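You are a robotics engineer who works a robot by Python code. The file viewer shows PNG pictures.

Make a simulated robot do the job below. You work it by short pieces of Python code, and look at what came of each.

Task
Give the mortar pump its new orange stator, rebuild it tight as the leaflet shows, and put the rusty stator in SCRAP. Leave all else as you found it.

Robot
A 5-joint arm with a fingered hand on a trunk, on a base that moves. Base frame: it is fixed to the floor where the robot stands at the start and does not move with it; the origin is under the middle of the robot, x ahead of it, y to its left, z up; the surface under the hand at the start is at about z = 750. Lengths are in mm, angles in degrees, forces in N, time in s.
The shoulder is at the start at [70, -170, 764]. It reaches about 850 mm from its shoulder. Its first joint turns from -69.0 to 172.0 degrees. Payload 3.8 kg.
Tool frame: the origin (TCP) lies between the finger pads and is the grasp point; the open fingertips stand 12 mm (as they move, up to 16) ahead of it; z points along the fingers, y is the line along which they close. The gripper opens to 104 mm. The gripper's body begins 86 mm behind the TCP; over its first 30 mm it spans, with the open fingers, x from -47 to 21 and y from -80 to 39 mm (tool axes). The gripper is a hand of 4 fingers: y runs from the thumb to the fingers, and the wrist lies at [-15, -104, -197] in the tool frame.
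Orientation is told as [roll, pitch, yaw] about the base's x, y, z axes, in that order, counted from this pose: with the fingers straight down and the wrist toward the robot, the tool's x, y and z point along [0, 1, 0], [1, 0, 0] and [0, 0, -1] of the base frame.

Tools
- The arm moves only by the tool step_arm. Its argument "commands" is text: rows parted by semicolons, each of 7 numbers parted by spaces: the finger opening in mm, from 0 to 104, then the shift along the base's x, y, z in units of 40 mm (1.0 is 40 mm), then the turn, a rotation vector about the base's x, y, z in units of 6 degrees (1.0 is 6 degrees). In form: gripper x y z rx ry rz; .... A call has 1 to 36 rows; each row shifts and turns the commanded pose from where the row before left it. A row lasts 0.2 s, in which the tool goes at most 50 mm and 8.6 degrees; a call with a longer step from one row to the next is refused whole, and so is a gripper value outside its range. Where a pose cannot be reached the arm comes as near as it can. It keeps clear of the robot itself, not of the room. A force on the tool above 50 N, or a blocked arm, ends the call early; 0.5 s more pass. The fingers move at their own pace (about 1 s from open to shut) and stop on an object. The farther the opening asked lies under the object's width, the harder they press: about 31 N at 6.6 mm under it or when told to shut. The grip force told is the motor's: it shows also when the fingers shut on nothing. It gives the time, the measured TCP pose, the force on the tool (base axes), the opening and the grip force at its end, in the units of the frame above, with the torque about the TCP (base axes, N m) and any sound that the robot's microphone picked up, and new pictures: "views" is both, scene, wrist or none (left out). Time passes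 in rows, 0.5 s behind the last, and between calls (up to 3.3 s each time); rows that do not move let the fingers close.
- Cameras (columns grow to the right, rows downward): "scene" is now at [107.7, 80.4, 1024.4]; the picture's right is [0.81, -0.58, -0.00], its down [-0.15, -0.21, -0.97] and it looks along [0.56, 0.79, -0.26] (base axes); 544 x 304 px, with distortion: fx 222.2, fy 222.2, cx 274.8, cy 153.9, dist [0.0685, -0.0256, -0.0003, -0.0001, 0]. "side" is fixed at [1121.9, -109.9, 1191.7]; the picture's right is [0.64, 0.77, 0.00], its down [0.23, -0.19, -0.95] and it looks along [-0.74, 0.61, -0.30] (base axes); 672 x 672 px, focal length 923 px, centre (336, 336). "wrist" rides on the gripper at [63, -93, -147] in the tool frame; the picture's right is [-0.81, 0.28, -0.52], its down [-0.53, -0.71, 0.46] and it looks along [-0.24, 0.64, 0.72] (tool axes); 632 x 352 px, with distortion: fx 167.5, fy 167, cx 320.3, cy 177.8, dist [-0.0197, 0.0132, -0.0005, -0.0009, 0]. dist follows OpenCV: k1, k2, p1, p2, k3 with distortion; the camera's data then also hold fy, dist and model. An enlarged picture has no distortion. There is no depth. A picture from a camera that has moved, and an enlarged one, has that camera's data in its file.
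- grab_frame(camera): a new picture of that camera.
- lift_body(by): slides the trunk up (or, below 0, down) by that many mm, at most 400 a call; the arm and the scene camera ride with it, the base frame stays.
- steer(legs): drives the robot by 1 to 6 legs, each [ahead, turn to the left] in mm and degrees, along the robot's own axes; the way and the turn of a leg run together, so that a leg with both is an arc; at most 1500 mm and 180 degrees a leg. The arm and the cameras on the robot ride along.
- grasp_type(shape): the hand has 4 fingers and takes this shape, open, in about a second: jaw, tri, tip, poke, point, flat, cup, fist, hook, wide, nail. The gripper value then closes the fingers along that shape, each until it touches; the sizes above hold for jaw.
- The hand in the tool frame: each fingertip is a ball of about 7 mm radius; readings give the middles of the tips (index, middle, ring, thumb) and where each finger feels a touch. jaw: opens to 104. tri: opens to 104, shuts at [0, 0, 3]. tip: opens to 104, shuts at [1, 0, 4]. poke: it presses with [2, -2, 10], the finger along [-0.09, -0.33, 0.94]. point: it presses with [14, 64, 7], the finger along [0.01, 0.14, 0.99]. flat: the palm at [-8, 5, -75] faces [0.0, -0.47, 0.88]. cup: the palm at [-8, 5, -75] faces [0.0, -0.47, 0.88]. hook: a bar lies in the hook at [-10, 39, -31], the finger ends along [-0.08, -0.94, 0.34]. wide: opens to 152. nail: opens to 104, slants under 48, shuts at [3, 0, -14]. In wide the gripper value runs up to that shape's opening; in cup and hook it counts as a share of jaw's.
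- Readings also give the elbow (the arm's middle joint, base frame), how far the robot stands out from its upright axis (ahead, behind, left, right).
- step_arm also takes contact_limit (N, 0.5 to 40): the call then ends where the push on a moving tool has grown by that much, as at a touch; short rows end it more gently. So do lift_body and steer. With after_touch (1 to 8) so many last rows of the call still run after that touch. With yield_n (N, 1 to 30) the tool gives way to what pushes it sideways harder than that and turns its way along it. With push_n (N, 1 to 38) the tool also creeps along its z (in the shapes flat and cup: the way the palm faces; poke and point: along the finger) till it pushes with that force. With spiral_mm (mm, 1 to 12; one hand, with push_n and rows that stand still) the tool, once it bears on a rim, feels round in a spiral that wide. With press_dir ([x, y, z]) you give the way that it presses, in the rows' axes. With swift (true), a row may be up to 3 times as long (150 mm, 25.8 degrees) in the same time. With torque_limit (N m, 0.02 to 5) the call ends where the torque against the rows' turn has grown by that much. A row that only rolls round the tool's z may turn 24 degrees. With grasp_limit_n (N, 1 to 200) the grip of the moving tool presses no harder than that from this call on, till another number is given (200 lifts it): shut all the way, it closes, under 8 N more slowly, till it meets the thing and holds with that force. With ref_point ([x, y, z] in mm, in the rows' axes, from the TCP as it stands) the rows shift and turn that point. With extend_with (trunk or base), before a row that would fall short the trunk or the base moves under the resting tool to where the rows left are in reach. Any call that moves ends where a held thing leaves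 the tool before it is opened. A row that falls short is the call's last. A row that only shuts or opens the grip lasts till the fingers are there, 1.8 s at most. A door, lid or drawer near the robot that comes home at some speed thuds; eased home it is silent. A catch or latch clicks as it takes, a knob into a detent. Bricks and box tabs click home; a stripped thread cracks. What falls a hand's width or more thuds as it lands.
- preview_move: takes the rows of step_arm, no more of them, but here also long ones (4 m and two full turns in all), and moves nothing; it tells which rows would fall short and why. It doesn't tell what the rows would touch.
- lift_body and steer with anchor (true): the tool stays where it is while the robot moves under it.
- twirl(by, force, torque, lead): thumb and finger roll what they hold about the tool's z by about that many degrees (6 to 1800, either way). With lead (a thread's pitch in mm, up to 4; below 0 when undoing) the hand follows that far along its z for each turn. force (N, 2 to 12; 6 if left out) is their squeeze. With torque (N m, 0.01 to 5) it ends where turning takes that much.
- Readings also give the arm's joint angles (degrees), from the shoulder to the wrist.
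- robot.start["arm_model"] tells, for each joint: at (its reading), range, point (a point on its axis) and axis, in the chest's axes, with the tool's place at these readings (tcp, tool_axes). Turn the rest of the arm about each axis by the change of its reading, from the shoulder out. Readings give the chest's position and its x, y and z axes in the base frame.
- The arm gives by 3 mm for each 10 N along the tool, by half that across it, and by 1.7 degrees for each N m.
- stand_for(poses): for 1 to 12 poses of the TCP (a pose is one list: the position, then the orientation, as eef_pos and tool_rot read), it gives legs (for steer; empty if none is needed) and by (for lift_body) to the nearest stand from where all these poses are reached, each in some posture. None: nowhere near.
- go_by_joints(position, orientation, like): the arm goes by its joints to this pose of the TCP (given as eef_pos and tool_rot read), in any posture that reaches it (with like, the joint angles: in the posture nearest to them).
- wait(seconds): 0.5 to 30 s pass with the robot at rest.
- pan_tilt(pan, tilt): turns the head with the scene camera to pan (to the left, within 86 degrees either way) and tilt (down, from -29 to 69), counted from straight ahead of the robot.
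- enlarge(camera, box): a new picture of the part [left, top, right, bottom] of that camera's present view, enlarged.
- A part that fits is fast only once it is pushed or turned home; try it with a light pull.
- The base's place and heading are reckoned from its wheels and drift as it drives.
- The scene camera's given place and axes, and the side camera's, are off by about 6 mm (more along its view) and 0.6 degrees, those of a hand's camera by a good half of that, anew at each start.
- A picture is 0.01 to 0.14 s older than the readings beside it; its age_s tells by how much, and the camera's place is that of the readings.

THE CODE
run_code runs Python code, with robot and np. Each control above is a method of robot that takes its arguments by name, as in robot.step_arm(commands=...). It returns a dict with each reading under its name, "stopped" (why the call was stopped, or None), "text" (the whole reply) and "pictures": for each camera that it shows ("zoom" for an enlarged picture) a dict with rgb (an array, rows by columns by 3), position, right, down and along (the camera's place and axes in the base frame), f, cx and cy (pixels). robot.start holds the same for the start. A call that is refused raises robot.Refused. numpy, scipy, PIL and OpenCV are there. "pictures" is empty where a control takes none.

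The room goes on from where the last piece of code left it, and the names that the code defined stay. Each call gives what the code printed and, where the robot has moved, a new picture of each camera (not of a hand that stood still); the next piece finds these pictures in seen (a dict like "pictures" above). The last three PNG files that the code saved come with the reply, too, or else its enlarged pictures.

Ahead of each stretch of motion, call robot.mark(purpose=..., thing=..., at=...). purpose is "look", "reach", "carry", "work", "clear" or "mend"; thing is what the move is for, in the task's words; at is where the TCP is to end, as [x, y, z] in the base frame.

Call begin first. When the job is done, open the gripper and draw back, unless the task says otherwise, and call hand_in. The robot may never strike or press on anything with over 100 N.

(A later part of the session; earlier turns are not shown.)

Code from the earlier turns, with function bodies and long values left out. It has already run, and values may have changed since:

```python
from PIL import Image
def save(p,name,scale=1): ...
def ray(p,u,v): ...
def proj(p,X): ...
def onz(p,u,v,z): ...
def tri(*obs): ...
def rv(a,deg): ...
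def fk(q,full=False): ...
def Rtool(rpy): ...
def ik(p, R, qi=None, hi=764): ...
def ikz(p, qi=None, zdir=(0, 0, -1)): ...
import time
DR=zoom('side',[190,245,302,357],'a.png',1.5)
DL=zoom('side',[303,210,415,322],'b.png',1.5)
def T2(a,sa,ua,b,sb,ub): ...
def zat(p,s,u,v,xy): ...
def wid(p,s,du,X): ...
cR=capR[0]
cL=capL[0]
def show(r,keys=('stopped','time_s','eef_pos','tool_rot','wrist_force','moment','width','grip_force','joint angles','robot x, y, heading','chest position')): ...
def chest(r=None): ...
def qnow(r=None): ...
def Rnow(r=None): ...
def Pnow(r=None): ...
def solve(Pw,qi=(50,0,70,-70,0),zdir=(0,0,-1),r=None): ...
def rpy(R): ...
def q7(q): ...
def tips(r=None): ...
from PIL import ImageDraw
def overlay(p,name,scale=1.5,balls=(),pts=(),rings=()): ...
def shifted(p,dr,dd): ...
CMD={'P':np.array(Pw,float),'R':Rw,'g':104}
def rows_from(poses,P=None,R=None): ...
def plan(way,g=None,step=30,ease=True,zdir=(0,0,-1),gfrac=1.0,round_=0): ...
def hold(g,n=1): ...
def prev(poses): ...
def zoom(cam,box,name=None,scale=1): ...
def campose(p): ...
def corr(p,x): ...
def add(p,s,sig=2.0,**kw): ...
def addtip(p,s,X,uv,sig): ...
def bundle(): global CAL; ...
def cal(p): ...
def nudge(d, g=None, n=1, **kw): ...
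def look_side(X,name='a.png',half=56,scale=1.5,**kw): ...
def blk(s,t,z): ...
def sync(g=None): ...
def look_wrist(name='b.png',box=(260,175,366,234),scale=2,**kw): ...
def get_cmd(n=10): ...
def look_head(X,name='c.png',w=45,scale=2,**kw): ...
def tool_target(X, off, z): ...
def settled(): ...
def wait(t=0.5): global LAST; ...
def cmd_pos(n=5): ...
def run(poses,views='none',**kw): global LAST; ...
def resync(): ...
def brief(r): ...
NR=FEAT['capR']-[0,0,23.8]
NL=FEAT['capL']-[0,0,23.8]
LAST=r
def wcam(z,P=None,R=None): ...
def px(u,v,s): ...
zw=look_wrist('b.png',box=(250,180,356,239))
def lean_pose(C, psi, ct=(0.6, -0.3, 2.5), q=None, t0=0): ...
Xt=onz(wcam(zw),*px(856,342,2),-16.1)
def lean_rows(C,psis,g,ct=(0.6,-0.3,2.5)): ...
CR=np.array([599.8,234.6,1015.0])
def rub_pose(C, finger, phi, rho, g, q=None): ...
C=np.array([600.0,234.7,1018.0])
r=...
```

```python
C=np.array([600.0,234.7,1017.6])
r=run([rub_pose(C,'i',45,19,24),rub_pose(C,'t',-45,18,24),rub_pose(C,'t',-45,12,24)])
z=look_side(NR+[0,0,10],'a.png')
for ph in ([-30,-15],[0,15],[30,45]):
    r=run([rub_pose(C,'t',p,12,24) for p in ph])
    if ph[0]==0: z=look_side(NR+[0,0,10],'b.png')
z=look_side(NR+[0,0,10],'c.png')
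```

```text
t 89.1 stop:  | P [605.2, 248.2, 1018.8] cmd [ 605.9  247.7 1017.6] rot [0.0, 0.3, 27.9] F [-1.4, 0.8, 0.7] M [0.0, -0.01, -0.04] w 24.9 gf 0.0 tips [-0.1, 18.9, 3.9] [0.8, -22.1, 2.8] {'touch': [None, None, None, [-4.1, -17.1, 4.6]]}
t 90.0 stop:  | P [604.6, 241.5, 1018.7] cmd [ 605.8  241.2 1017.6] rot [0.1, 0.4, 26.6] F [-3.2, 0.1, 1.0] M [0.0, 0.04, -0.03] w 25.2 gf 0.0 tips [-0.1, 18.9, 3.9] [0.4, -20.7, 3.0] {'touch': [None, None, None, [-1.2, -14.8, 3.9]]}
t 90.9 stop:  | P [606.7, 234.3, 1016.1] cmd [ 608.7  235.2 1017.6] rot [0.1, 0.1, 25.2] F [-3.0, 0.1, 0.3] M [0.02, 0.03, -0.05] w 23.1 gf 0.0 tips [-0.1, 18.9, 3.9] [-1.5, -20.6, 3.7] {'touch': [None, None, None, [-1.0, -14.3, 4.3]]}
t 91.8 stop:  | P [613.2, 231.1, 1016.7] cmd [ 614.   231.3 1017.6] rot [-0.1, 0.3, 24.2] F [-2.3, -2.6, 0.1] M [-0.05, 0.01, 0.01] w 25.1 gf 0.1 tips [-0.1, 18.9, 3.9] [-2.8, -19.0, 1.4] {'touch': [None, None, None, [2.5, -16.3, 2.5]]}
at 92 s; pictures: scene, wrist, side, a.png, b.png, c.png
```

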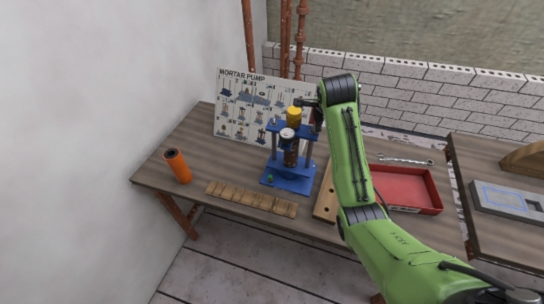

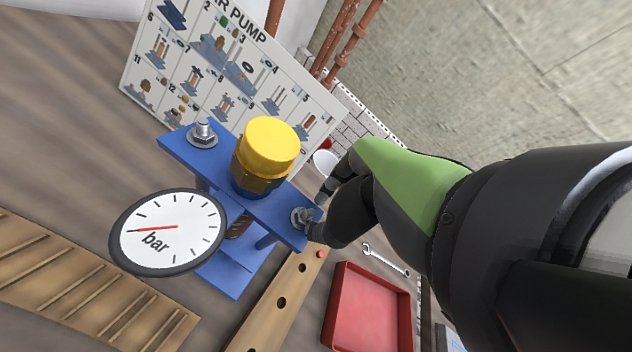

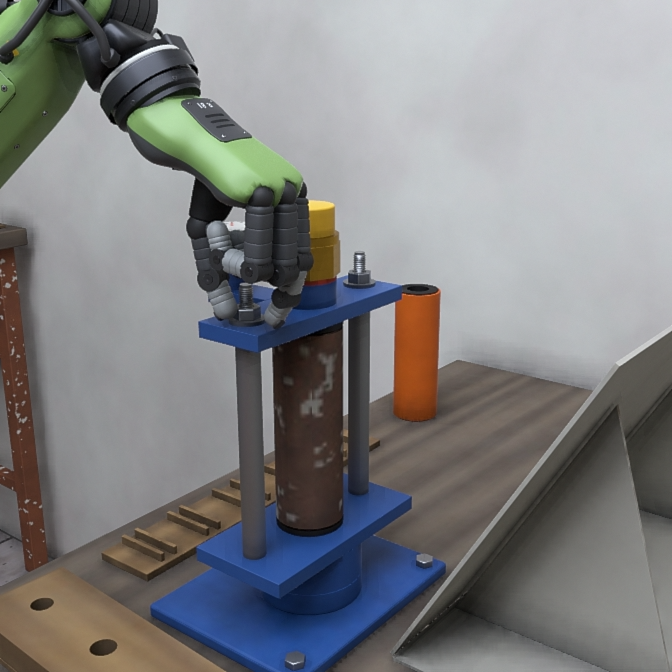

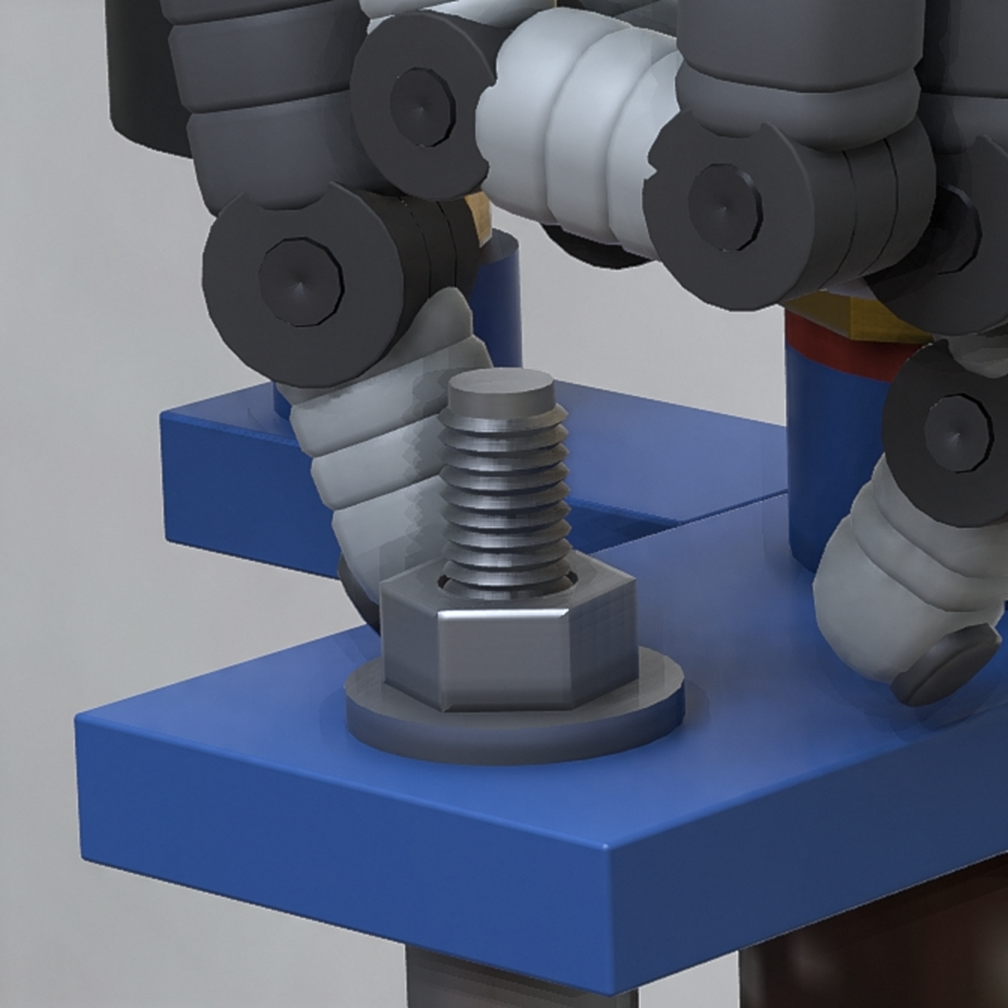

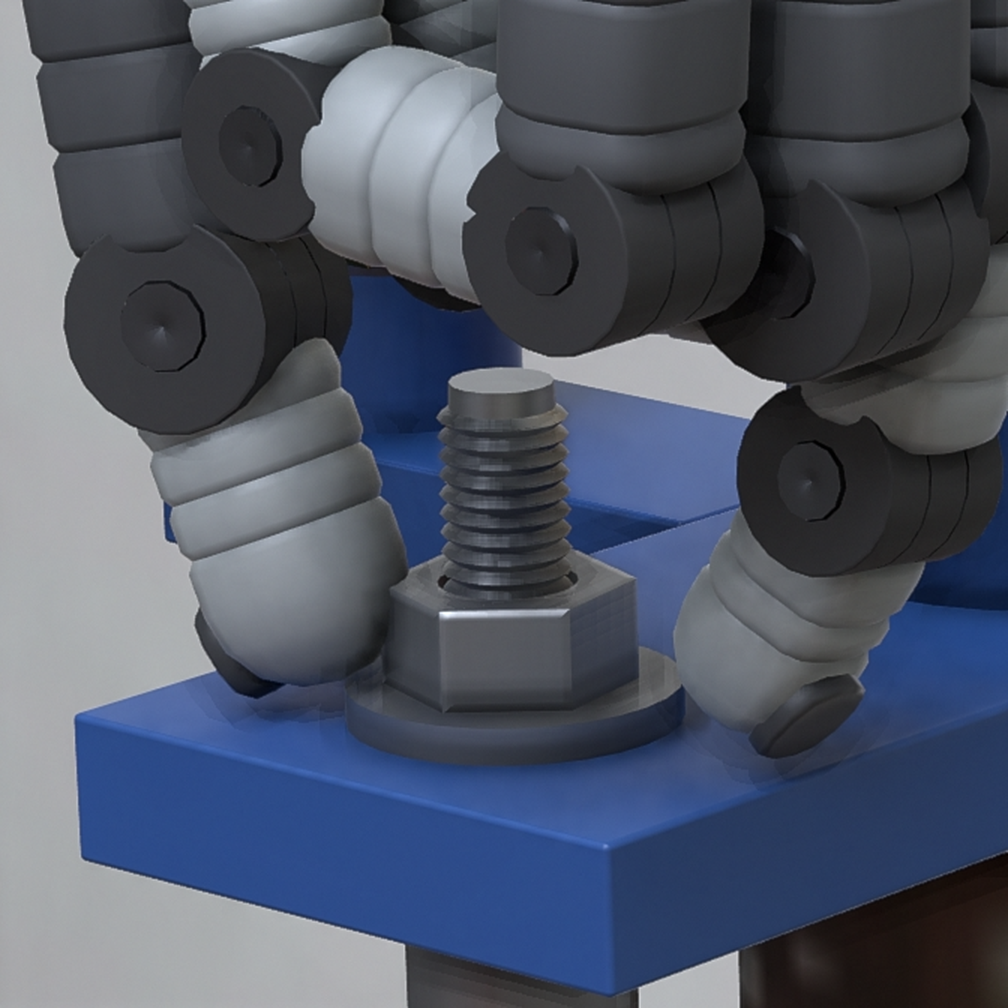

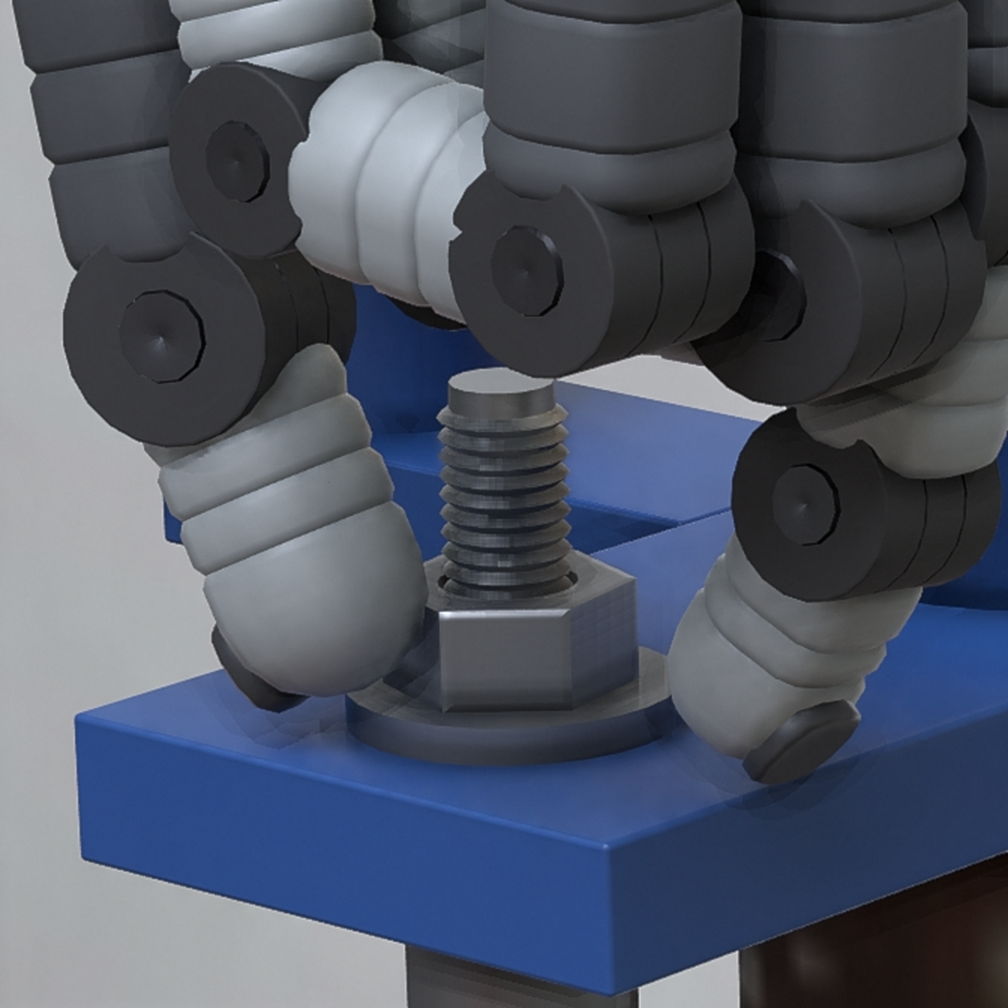

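```python
def Mnut(r,C): return r['moment'][2]+np.cross((CMD['P']-C)/1000,r['wrist_force'])[2]
CR=np.array([600.0,234.6,1014.9])
r=run([rub_pose(C,'t',20,20,26)]+lean_rows(CR,[21,15,9,4],26))
r=run(hold(0),grasp_limit_n=10)
for psis in ([10,16],[22,28],[34,40],[45]):
    r=run(lean_rows(CR,psis,0))
z=look_side(NR+[0,0,10],'a.png')
r=run(lean_rows(CR,[45,45,39,33,27,21,15,9,4,0],27))
r=run(hold(0),grasp_limit_n=10)
for psis in ([5,10,16],[22,28],[34,40],[45]):
    r=run(lean_rows(CR,psis,0))
z=look_side(NR+[0,0,10],'b.png')
```

```text
t 93.3 stop:  | P [599.3, 233.2, 1017.2] cmd [ 600.4  233.3 1017.1] rot [16.5, 0.1, 3.8] F [-0.8, -0.1, 0.7] M [-0.01, 0.03, 0.0] w 25.0 gf 0.1 tips [-0.1, 18.9, 3.9] [0.5, -20.8, 3.6] {}
t 94.6 stop:  | P [599.3, 233.2, 1017.3] cmd [ 600.4  233.3 1017.1] rot [16.5, 0.0, 3.8] F [-0.1, 0.4, -0.7] M [0.02, -0.07, 0.04] w 11.8 gf 4.4 tips [-0.5, 14.4, 4.5] [0.1, -11.6, 3.1] {'mean force': [0.15, 0.09, 0.06], 'touch': [[-1.7, 11.1, 4.2], None, None, [1.8, -7.9, 2.5]]}
t 95.5 stop:  | P [600.1, 234.0, 1017.0] cmd [ 600.5  233.8 1017.3] rot [6.9, 0.0, 15.8] F [-1.5, 1.3, -0.9] M [0.01, 0.02, 0.03] w 12.4 gf 4.1 tips [1.3, 13.1, 3.3] [1.2, -12.9, 2.6] {'touch': [[-0.2, 8.9, 3.6], None, None, [2.6, -8.3, 4.4]]}
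t 96.4 stop:  | P [600.0, 234.5, 1017.3] cmd [ 600.5  234.3 1017.4] rot [-1.1, -0.3, 28.1] F [-0.7, 0.2, -0.7] M [0.03, -0.02, -0.03] w 12.4 gf 4.6 tips [1.3, 13.1, 3.3] [1.7, -11.8, 2.1] {'touch': [[0.6, 8.8, 3.0], None, None, [1.6, -8.2, 3.9]]}
t 97.2 stop:  | P [600.0, 233.9, 1017.5] cmd [ 600.4  234.6 1017.5] rot [-8.9, 0.3, 39.9] F [-1.5, -0.2, -1.3] M [0.05, -0.02, -0.04] w 12.4 gf 4.2 tips [0.6, 13.3, 3.7] [1.7, -11.8, 2.1] {'touch': [[1.4, 10.2, 3.1], None, None, [0.8, -8.0, 3.4]]}
t 98.0 stop:  | P [600.1, 234.3, 1017.7] cmd [ 600.3  234.8 1017.5] rot [-12.3, 0.1, 45.0] F [-2.8, 0.6, -0.7] M [0.04, 0.0, -0.04] w 11.7 gf 4.8 tips [1.1, 12.5, 3.5] [0.7, -12.0, 3.0] {'touch': [[1.3, 9.0, 4.5], None, None, [0.3, -7.9, 3.7]]}
t 101.6 stop:  | P [600.4, 232.2, 1016.1] cmd [ 600.3  233.2 1017. ] rot [20.2, 0.1, 0.0] F [-0.5, 0.2, 1.4] M [-0.02, 0.06, 0.01] w 26.8 gf 0.0 tips [0.0, 21.2, 4.2] [0.0, -22.0, 2.3] {'touch': [None, None, None, [-5.9, -23.8, 12.1]]}
t 102.7 stop:  | P [600.3, 233.7, 1016.8] cmd [ 600.3  233.2 1017. ] rot [20.2, 0.0, -0.1] F [-0.3, -2.0, 2.6] M [-0.01, -0.06, 0.01] w 9.1 gf 10.2 tips [1.4, 10.6, 4.0] [0.1, -12.1, 3.5] {'mean force': [0.13, -1.51, 2.04], 'touch': [[-2.4, 9.9, 9.2], None, None, [-0.6, -9.5, 4.2]]}
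t 103.8 stop:  | P [600.7, 234.1, 1017.3] cmd [ 600.5  233.8 1017.3] rot [6.9, -0.1, 15.8] F [0.5, 0.3, 2.7] M [0.06, -0.11, -0.06] w 5.3 gf 9.5 tips [0.8, 9.3, 4.0] [1.8, -11.8, 2.5] {'touch': [[1.3, 10.4, 10.3], None, None, [-0.4, -11.6, 7.1]]}
t 104.6 stop:  | P [600.8, 234.0, 1017.6] cmd [ 600.5  234.3 1017.4] rot [-1.1, -0.1, 27.8] F [2.4, 0.6, 3.5] M [0.01, -0.1, -0.07] w 5.2 gf 10.1 tips [0.9, 10.7, 4.8] [2.4, -11.3, 3.3] {'touch': [[2.3, 11.1, 10.9], None, None, [2.3, -9.0, 3.8]]}
t 105.4 stop:  | P [600.7, 234.3, 1017.7] cmd [ 600.4  234.6 1017.5] rot [-9.1, -0.1, 39.8] F [3.5, -0.2, 2.6] M [-0.01, -0.15, -0.05] w 5.2 gf 9.9 tips [0.9, 10.7, 4.8] [2.3, -9.4, 3.5] {'touch': [[1.4, 10.9, 9.8], None, None, [1.8, -8.4, 3.3]]}
t 105.9 stop:  | P [601.4, 233.5, 1017.6] cmd [ 600.3  234.8 1017.5] rot [-12.4, -0.1, 45.1] F [3.1, -1.8, 1.9] M [-0.01, -0.07, -0.03] w 5.2 gf 9.9 tips [0.9, 10.7, 4.8] [2.3, -9.4, 3.5] {'touch': [[0.6, 10.9, 8.4], None, None, [1.8, -8.1, 2.5]]}
at 106 s; pictures: scene, wrist, side, a.png, b.png
```

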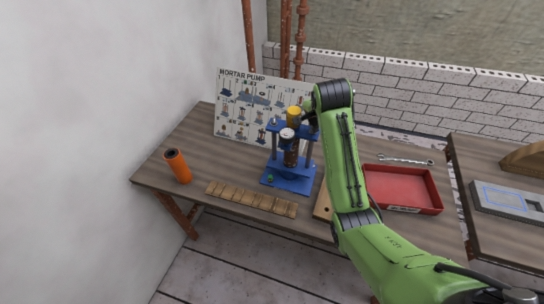

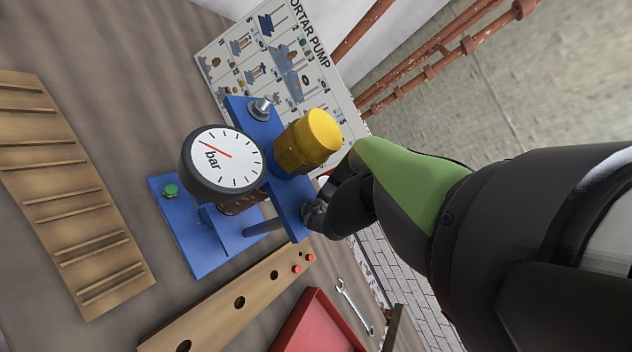

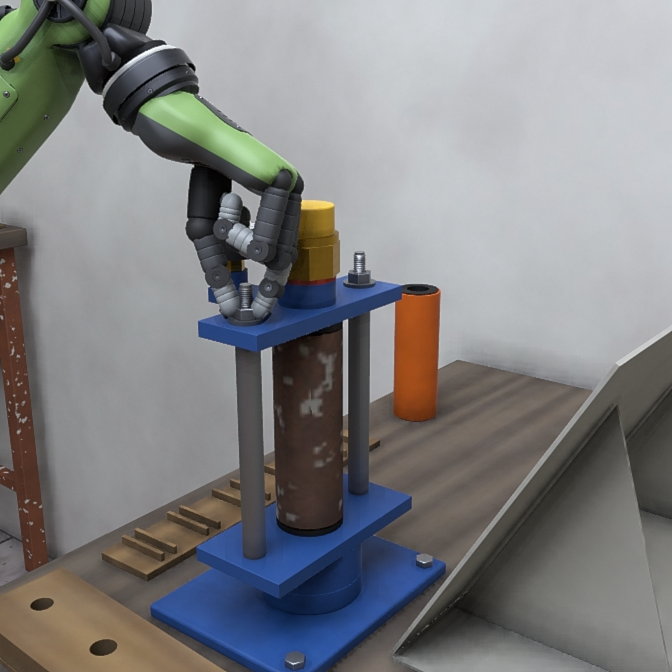

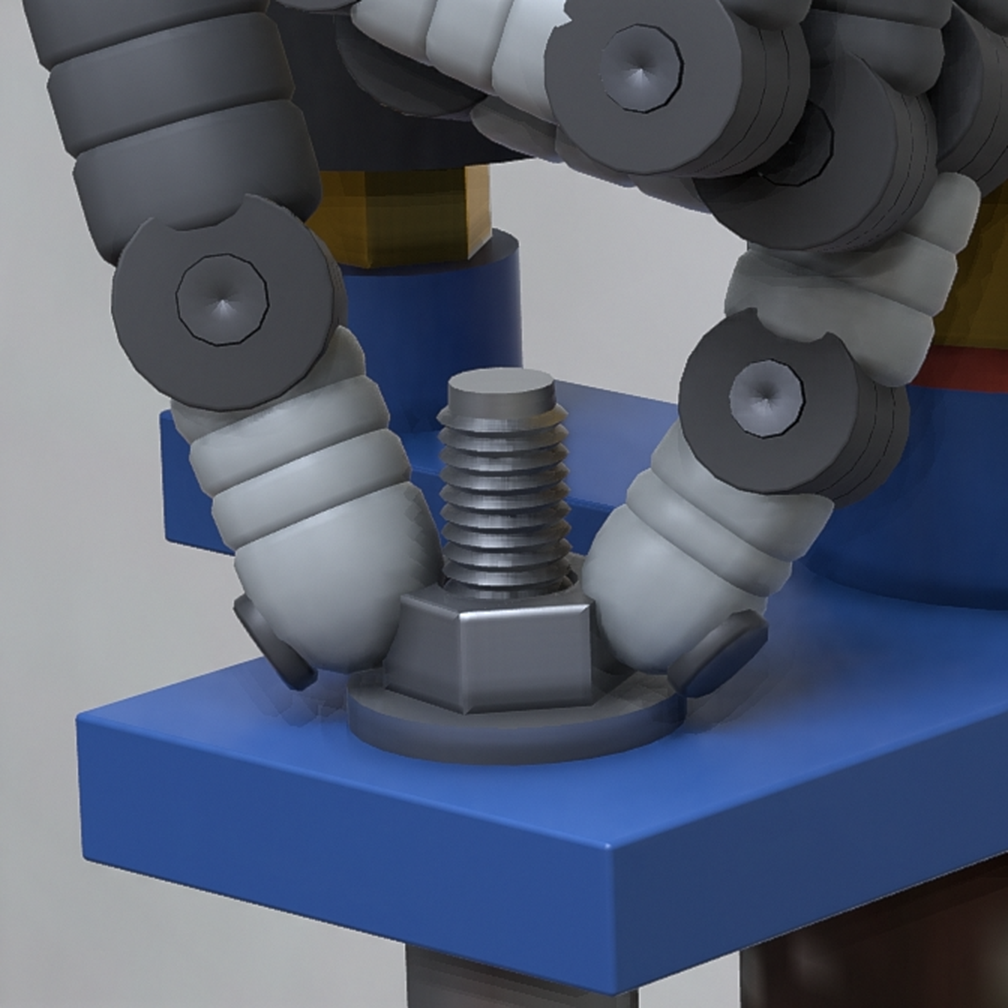

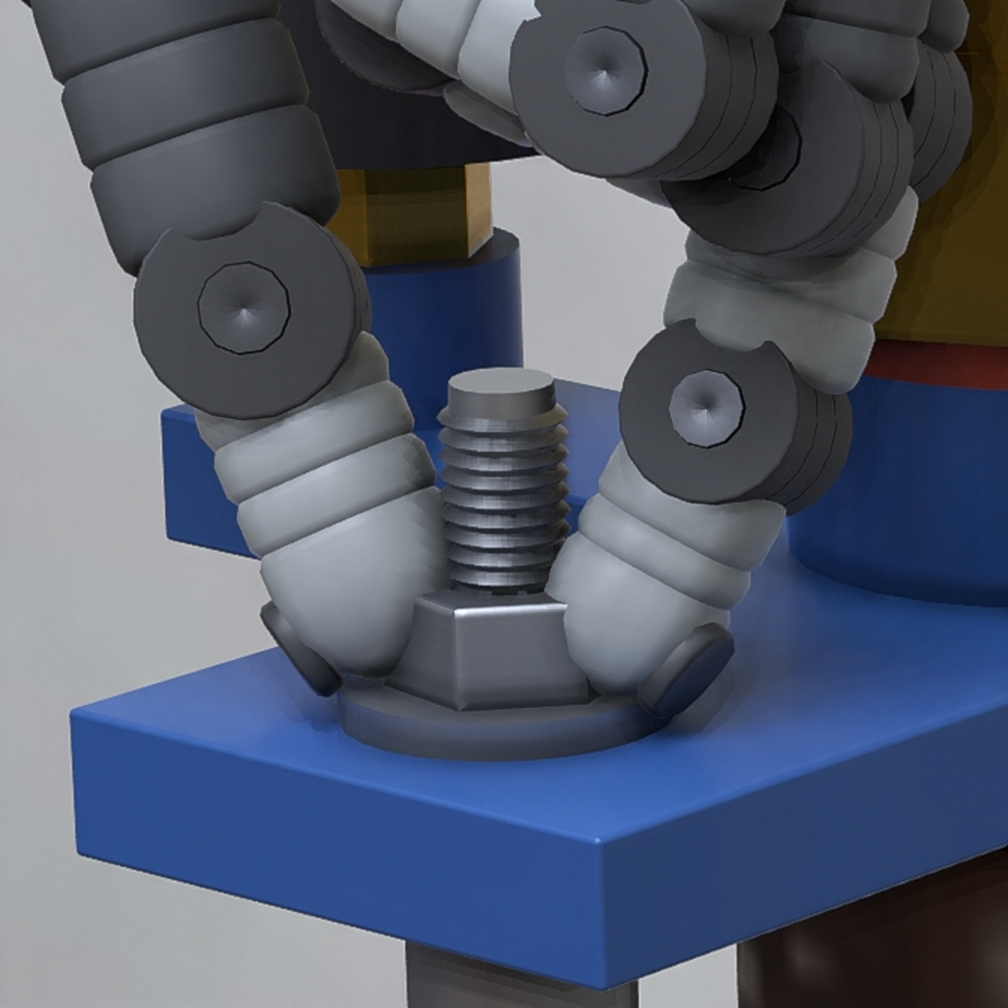

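```python
C=np.array([600.0,234.7,1018.6]); CR[2]=1015.9
r=run(lean_rows(CR,[45,45,39,33],24)+[rub_pose(C,'i',0,19,24),rub_pose(C,'i',-25,19,24),rub_pose(C,'i',-50,18,24),rub_pose(C,'i',-50,10,24)],grasp_limit_n=200)
z=look_side(NR+[0,0,10],'a.png')
for ph in ([-30,-10],[10,30],[50]):
    r=run([rub_pose(C,'i',p,10,24) for p in ph])
    if ph[0]==10: z=look_side(NR+[0,0,10],'b.png')
z=look_side(NR+[0,0,10],'c.png')
```

```text
t 107.9 stop:  | P [593.5, 222.9, 1018.0] cmd [ 592.3  222.5 1018.6] rot [0.0, 0.1, 24.6] F [2.2, -2.3, 0.3] M [0.0, 0.03, -0.05] w 25.0 gf 0.0 tips [-1.4, 21.2, 4.0] [0.3, -19.8, 3.5] {'touch': [[2.7, 17.6, 5.0], None, None, None]}
t 108.8 stop:  | P [595.2, 226.5, 1017.5] cmd [ 593.   229.  1018.6] rot [-0.2, 0.1, 26.0] F [4.5, -2.1, -0.2] M [-0.02, 0.04, -0.04] w 25.5 gf 0.1 tips [0.6, 21.2, 4.4] [0.3, -19.8, 3.5] {'touch': [[0.9, 16.5, 4.0], None, None, None]}
t 109.7 stop:  | P [590.7, 235.7, 1018.4] cmd [ 589.1  234.1 1018.6] rot [-0.2, -0.1, 27.4] F [5.2, 3.0, 0.1] M [0.02, -0.04, 0.03] w 24.8 gf 0.1 tips [1.4, 20.4, 3.9] [0.3, -19.8, 3.5] {'touch': [[-1.0, 16.3, 4.9], None, None, None]}
t 110.4 stop:  | P [588.0, 237.4, 1017.2] cmd [ 586.   235.4 1018.6] rot [0.0, -0.3, 28.1] F [4.2, 5.3, -1.1] M [0.06, 0.0, 0.1] w 24.2 gf 0.1 tips [-0.1, 20.4, 3.7] [0.3, -19.8, 3.5] {'touch': [[-3.7, 17.0, 4.8], None, None, None]}
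at 110 s; pictures: scene, wrist, side, a.png, b.png, c.png
```

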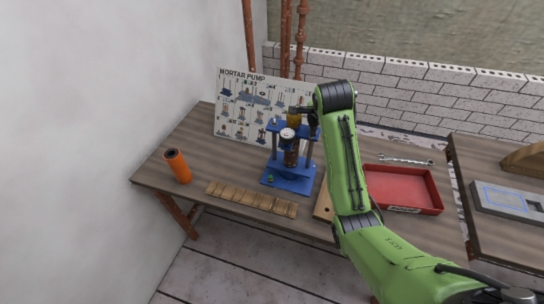

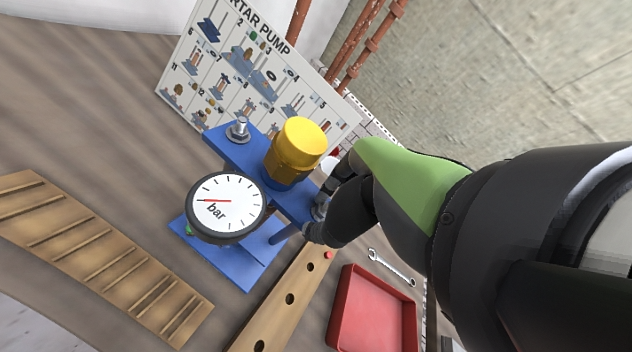

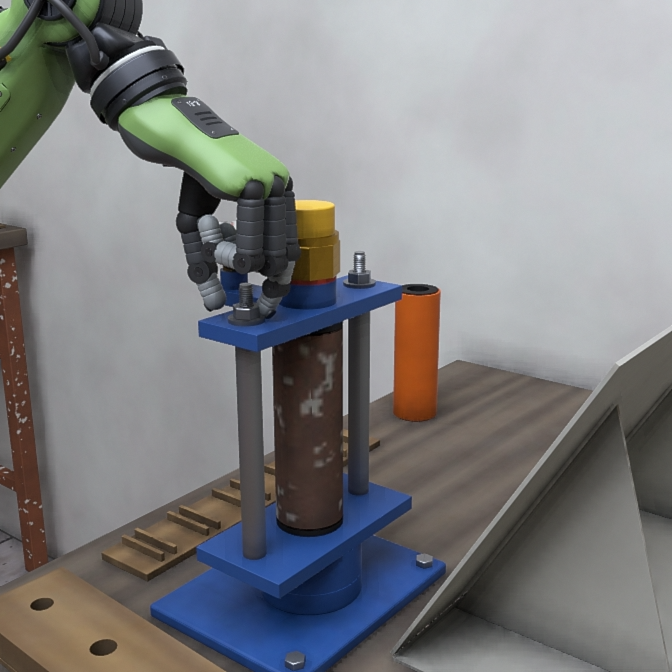

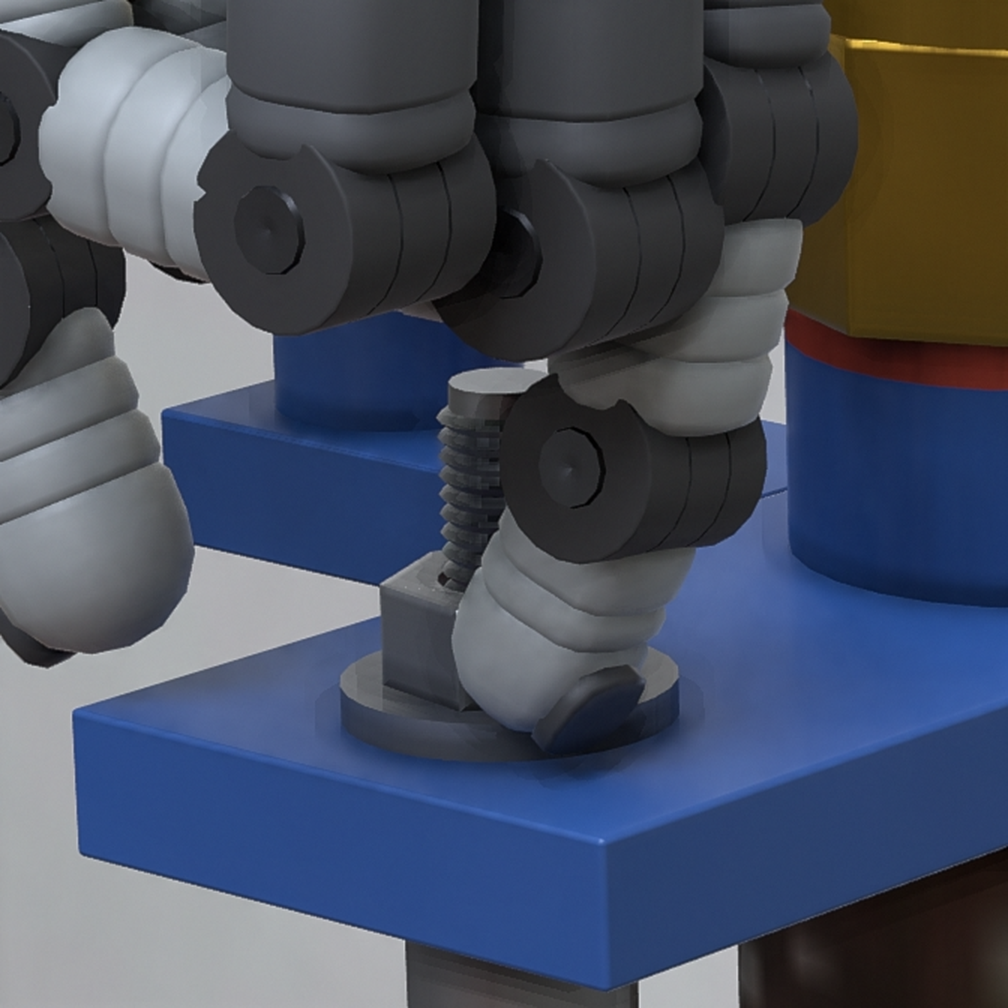

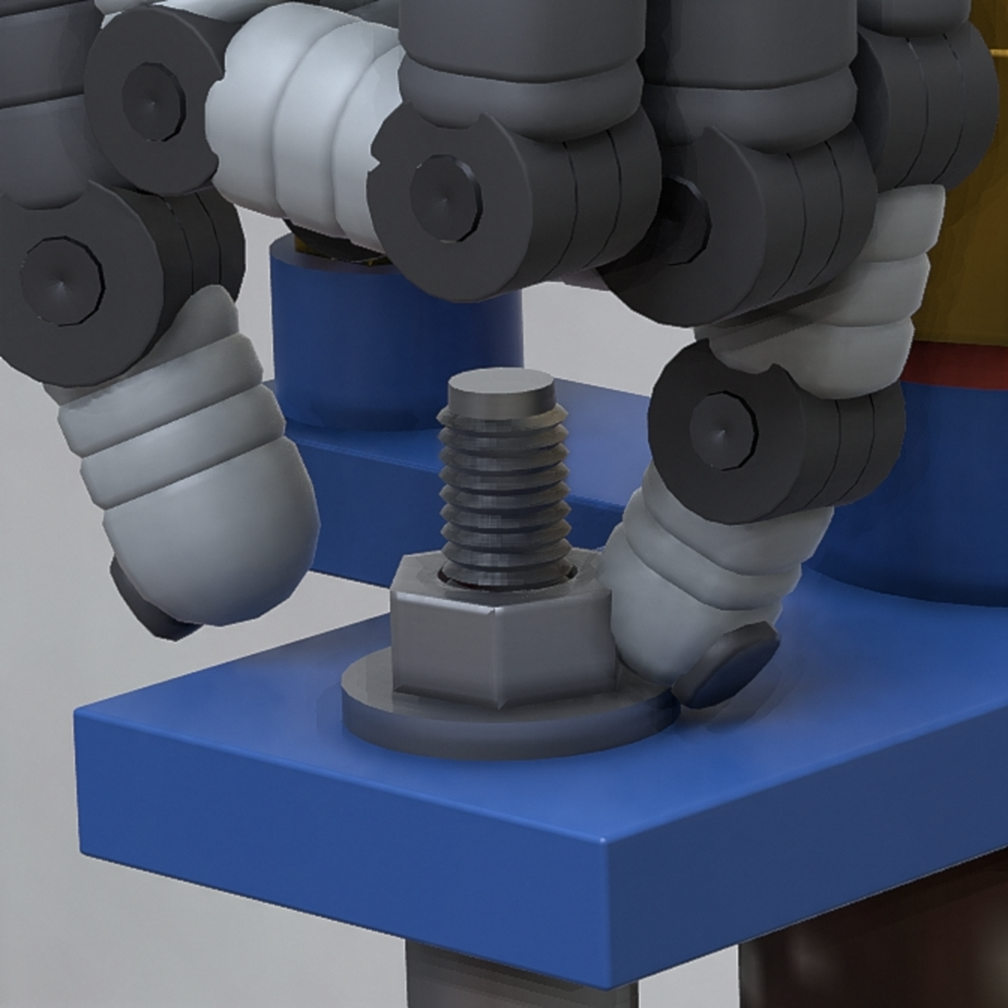

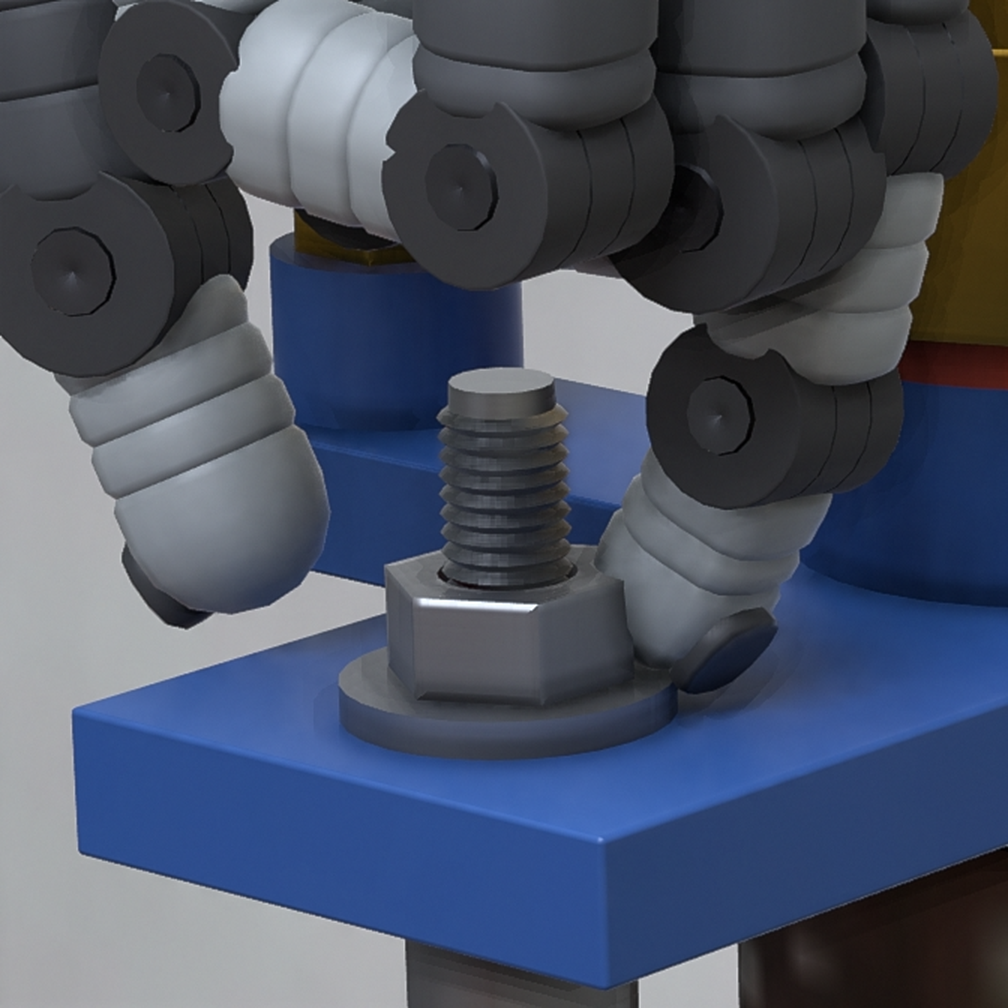

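```python
def half(C,f,d=1,A=65,n=5,rho=None,g=24,dz=0):
    rho=rho or (10.3 if f=='i' else 10.8); out=[]
    Cz=lambda t:np.array(C,float)+[0,0,dz*t]
    out.append(rub_pose(Cz(0),f,-A*d,17.5,g))
    for k in range(n+1): out.append(rub_pose(Cz(k/n),f,d*(-A+2*A*k/n),rho,g))
    out.append(rub_pose(Cz(1),f,A*d,17.5,g))
    return out
def spin(C,z0,z1,seq,d=1,**kw):
    ps=[]; n=len(seq)
    for k,f in enumerate(seq):
        ps+=half([C[0],C[1],z0+(z1-z0)*k/n],f,d,dz=(z1-z0)/n,**kw)
    return ps
r=run([rub_pose(C,'i',55,17.5,24)]+spin(C,1018.3,1019.2,'titi'))
z=look_side(NR+[0,0,10],'a.png')
```

```text
t 118.2 stop:  | P [582.2, 242.4, 1019.3] cmd [ 583.5  242.7 1019.2] rot [0.1, 0.1, 29.5] F [-0.3, -0.4, -0.4] M [0.03, 0.03, 0.03] w 22.0 gf 0.1 tips [-0.2, 17.3, 3.9] [-0.2, -20.5, 3.0] {}
at 118 s; pictures: scene, wrist, side, a.png
```

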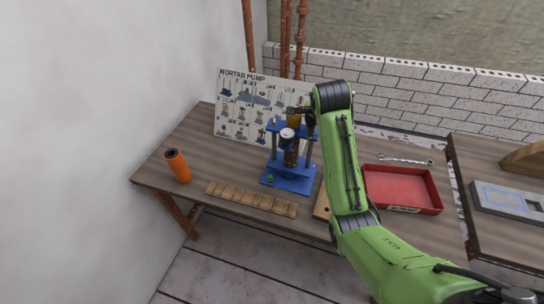

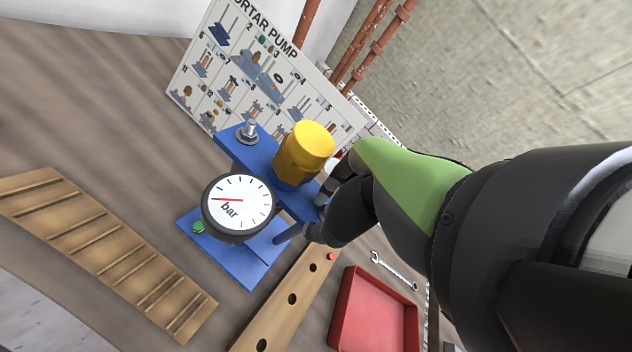

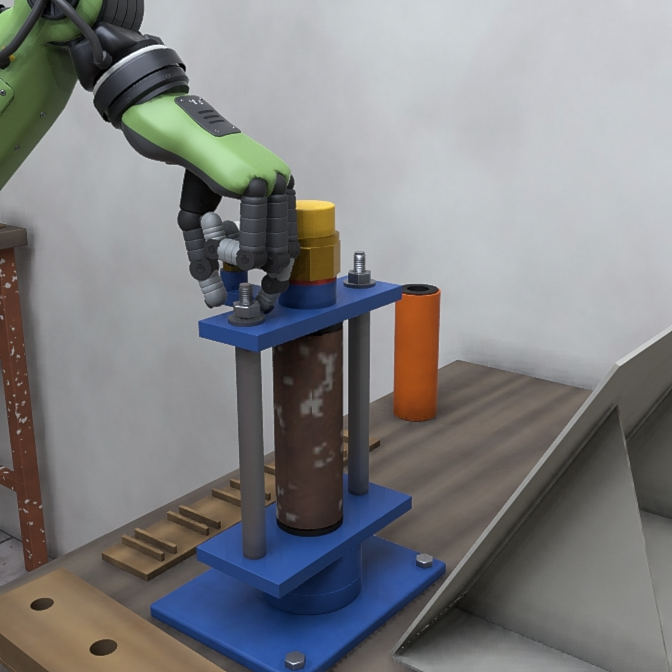

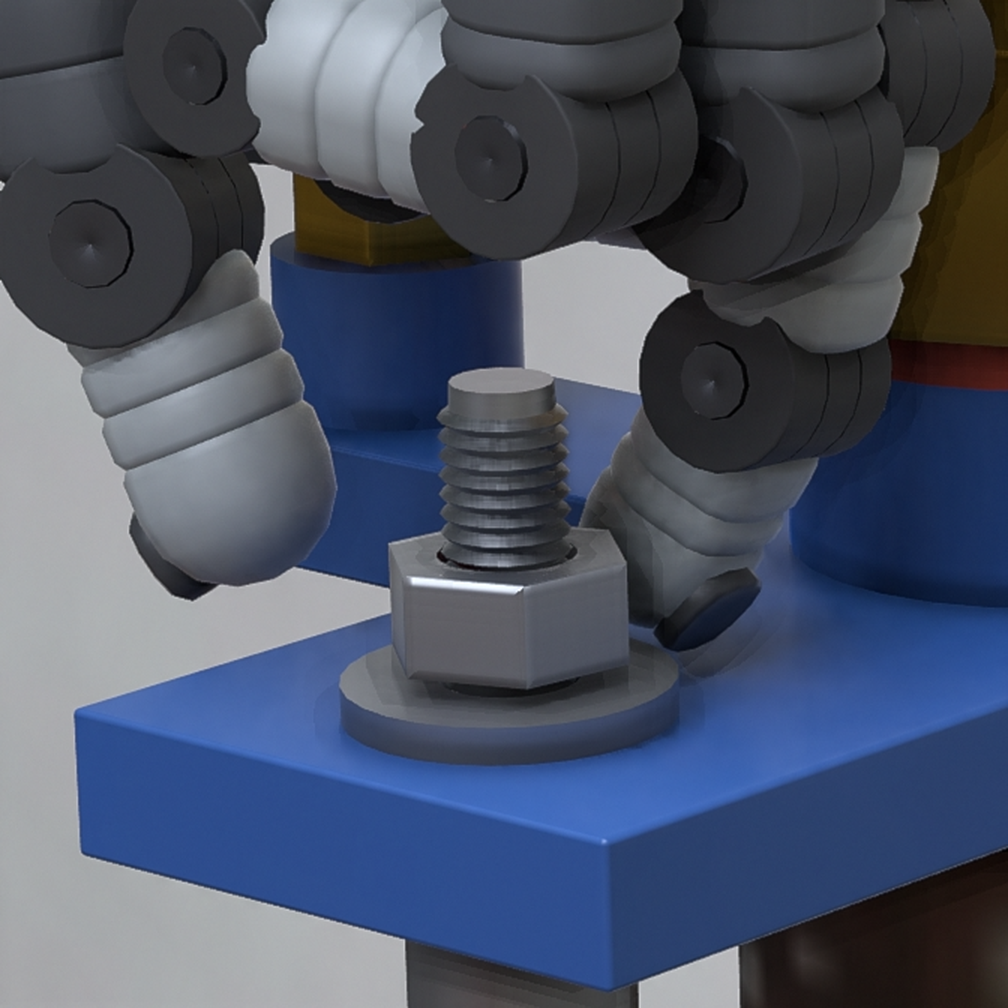

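```python
from scipy.ndimage import gaussian_filter, map_coordinates
def projN(p,X):
    d=np.asarray(X,float)-p['position']; z=d@p['along']
    return np.stack([p['cx']+p['f']*(d@p['right'])/z,p['cy']+p['f']*(d@p['down'])/z],-1)
def grads(z,s=1.0):
    im=z['rgb'].astype(float); gx=np.stack([gaussian_filter(im[...,k],s,order=(0,1)) for k in range(3)],-1); gy=np.stack([gaussian_filter(im[...,k],s,order=(1,0)) for k in range(3)],-1); return gx,gy
def escore(G,uv,nrm,cap=8):
    gx=np.stack([map_coordinates(G[0][...,k],[uv[...,1],uv[...,0]],order=1) for k in range(3)],-1); gy=np.stack([map_coordinates(G[1][...,k],[uv[...,1],uv[...,0]],order=1) for k in range(3)],-1)
    g=np.linalg.norm(gx*nrm[...,:1]+gy*nrm[...,1:],axis=-1); return np.sqrt(np.minimum(g,cap))
def hex_edges(p,ax,h,th,R=9.72,H=8.0):
    v=p['position'][:2]-ax[:2]; a0=np.degrees(np.arctan2(v[1],v[0])); segs=[]
    cs=[th+60*k for k in range(6)]; P=lambda a,z:np.array([ax[0]+R*np.cos(np.radians(a)),ax[1]+R*np.sin(np.radians(a)),z])
    rel=lambda a:(a-a0+180)%360-180
    for a in cs:
        if abs(rel(a+30))<85: segs+= [(P(a,h),P(a+60,h)),(P(a,h+H),P(a+60,h+H))]
        elif abs(rel(a+30))<140: segs+=[(P(a,h+H),P(a+60,h+H))]
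        if abs(rel(a))<118: segs.append((P(a,h),P(a,h+H)))
    return segs
def nut_fit(z,side,hs=None,draw=None):
    ax={'R':cR,'L':cL}[side]; z0={'R':1011.8,'L':1011.4}[side]; G=grads(z); t=np.linspace(.08,.92,10)[:,None]
    def sc(h,th):
        S=np.array(hex_edges(z,ax,z0+h,th)); a=projN(z,S[:,0]); b=projN(z,S[:,1]); d=b-a; L=np.linalg.norm(d,axis=1); n=np.stack([-d[:,1],d[:,0]],1)/L[:,None]
        uv=a[:,None]+t[None]*d[:,None]; return (escore(G,uv,n[:,None]).mean(1)*L).sum()/L.sum()
    hs=np.arange(-0.6,24,0.2) if hs is None else hs
    best=max((sc(h,th),h,th) for h in hs for th in np.arange(0,60,2.0))
    best=max((sc(h,th),h,th) for h in best[1]+np.arange(-.2,.21,.05) for th in best[2]+np.arange(-2,2.1,.5))
    if draw:
        im=Image.fromarray(z['rgb']).copy(); d=ImageDraw.Draw(im)
        for a,b in hex_edges(z,ax,z0+best[1],best[2]): d.line([tuple(projN(z,a)),tuple(projN(z,b))],fill=(0,255,0))
        im.save(draw)
    return round(best[1],2),round(best[2]%60,1),round(best[0],2)
t0=time.time()
print('start R',nut_fit(DR,'R',np.arange(-1,3,.2)),'start L',nut_fit(DL,'L',np.arange(-1,3,.2)),'now',nut_fit(z,'R',np.arange(0,6,.2)),time.time()-t0)
def nut_look(side,h0,draw=None,span=3):
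    z=look_side((NR if side=='R' else NL)+[0,0,10],None); return nut_fit(z,side,np.arange(h0-span,h0+span,.2),draw)
h=2.3
for f in 'titi':
    zc=1016.3+h
    r=run(spin(C,zc,zc+.4,f)); m=nut_look('R',h,'a.png',1.6); print(f,m); h=m[0]
```

```text
start R (np.float64(0.1), np.float64(13.0), np.float64(2.7)) start L (np.float64(-0.35), np.float64(13.0), np.float64(2.75)) now (np.float64(2.4), np.float64(34.0), np.float64(2.58)) 1.8581287860870361
t 120.3 stop:  | P [617.8, 224.8, 1017.4] cmd [ 618.5  224.8 1019. ] rot [0.0, 0.3, 22.7] F [-0.5, 0.1, 0.2] M [-0.04, -0.01, -0.01] w 23.9 gf 0.1 tips [-0.2, 17.3, 3.9] [-0.7, -19.4, 2.3] {}
t (np.float64(2.75), np.float64(11.5), np.float64(2.46))
t 122.5 stop:  | P [583.0, 243.5, 1019.0] cmd [ 583.5  242.7 1019.4] rot [0.1, 0.2, 29.6] F [-0.6, 0.6, 0.8] M [0.0, 0.01, 0.0] w 21.3 gf 0.1 tips [1.0, 15.6, 4.4] [0.3, -20.1, 2.9] {'touch': [[-3.6, 16.8, 11.3], None, None, None]}
i (np.float64(3.2), np.float64(41.0), np.float64(2.61))
t 124.8 stop:  | P [618.6, 224.8, 1019.8] cmd [ 618.5  224.8 1019.9] rot [0.1, 0.0, 22.6] F [-0.3, 0.5, 0.6] M [-0.01, 0.01, 0.04] w 24.9 gf 0.0 tips [-0.7, 19.4, 4.0] [-1.0, -16.7, 2.3] {}
t (np.float64(3.7), np.float64(40.5), np.float64(2.22))
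t 127.0 stop:  | P [582.8, 243.0, 1021.0] cmd [ 583.5  242.7 1020.4] rot [0.1, -0.2, 29.5] F [-0.3, -0.3, -0.1] M [0.01, 0.02, 0.0] w 22.5 gf 0.0 tips [0.1, 16.1, 3.0] [0.6, -19.5, 3.1] {}
i (np.float64(4.2), np.float64(37.5), np.float64(2.53))
at 127 s; pictures: scene, wrist, side, a.png
```

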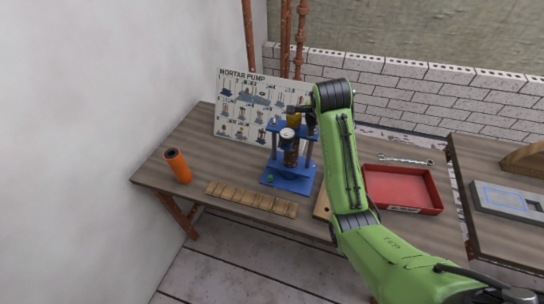

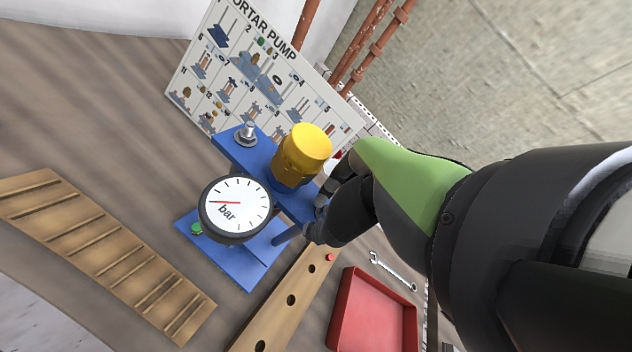

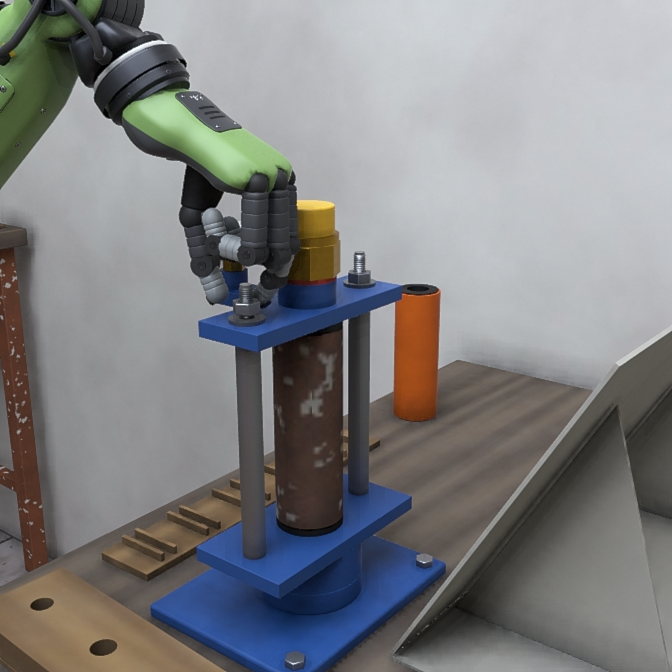

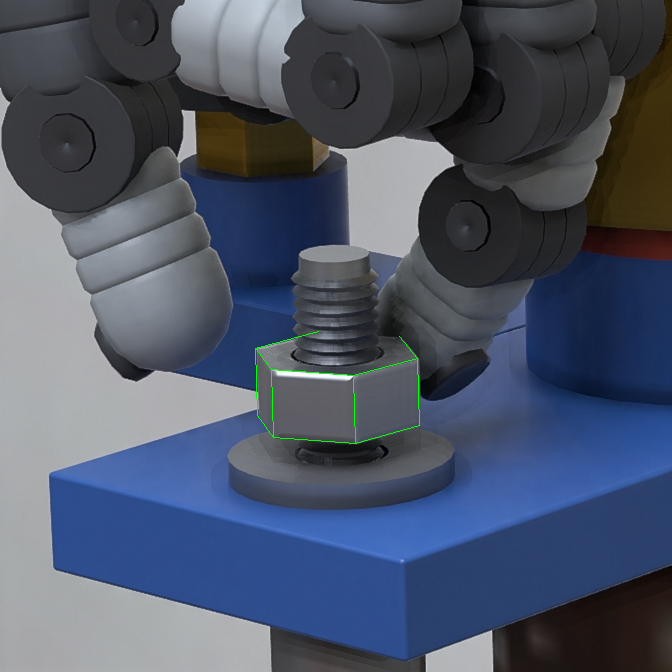

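```python
def quiet_run(ps,**kw):
    global LAST
    r=robot.step_arm(commands=rows_from(ps),views='none',**kw); LAST=r
    CMD.update(P=ps[-1][0],R=ps[-1][1],g=ps[-1][2])
    if r['stopped']: resync(); brief(r); raise Exception('stopped')
    if r.get('heard'): print('HEARD',r['heard'])
    return r
for k in range(8):
    if h>15.8: break
    zc=1016.3+h
    quiet_run(spin(C,zc,zc+1.8,'titi')); m=nut_look('R',h+1.7,'a.png',2); print(LAST['time_s'],[float(v) for v in m]); 
    if m[0]-h<0.6: h=m[0]; break
    h=m[0]
```

```text
133.9 [5.65, 36.0, 2.51]
140.8 [6.1, 11.5, 2.53]
at 141 s; pictures: scene, wrist, side, a.png
```

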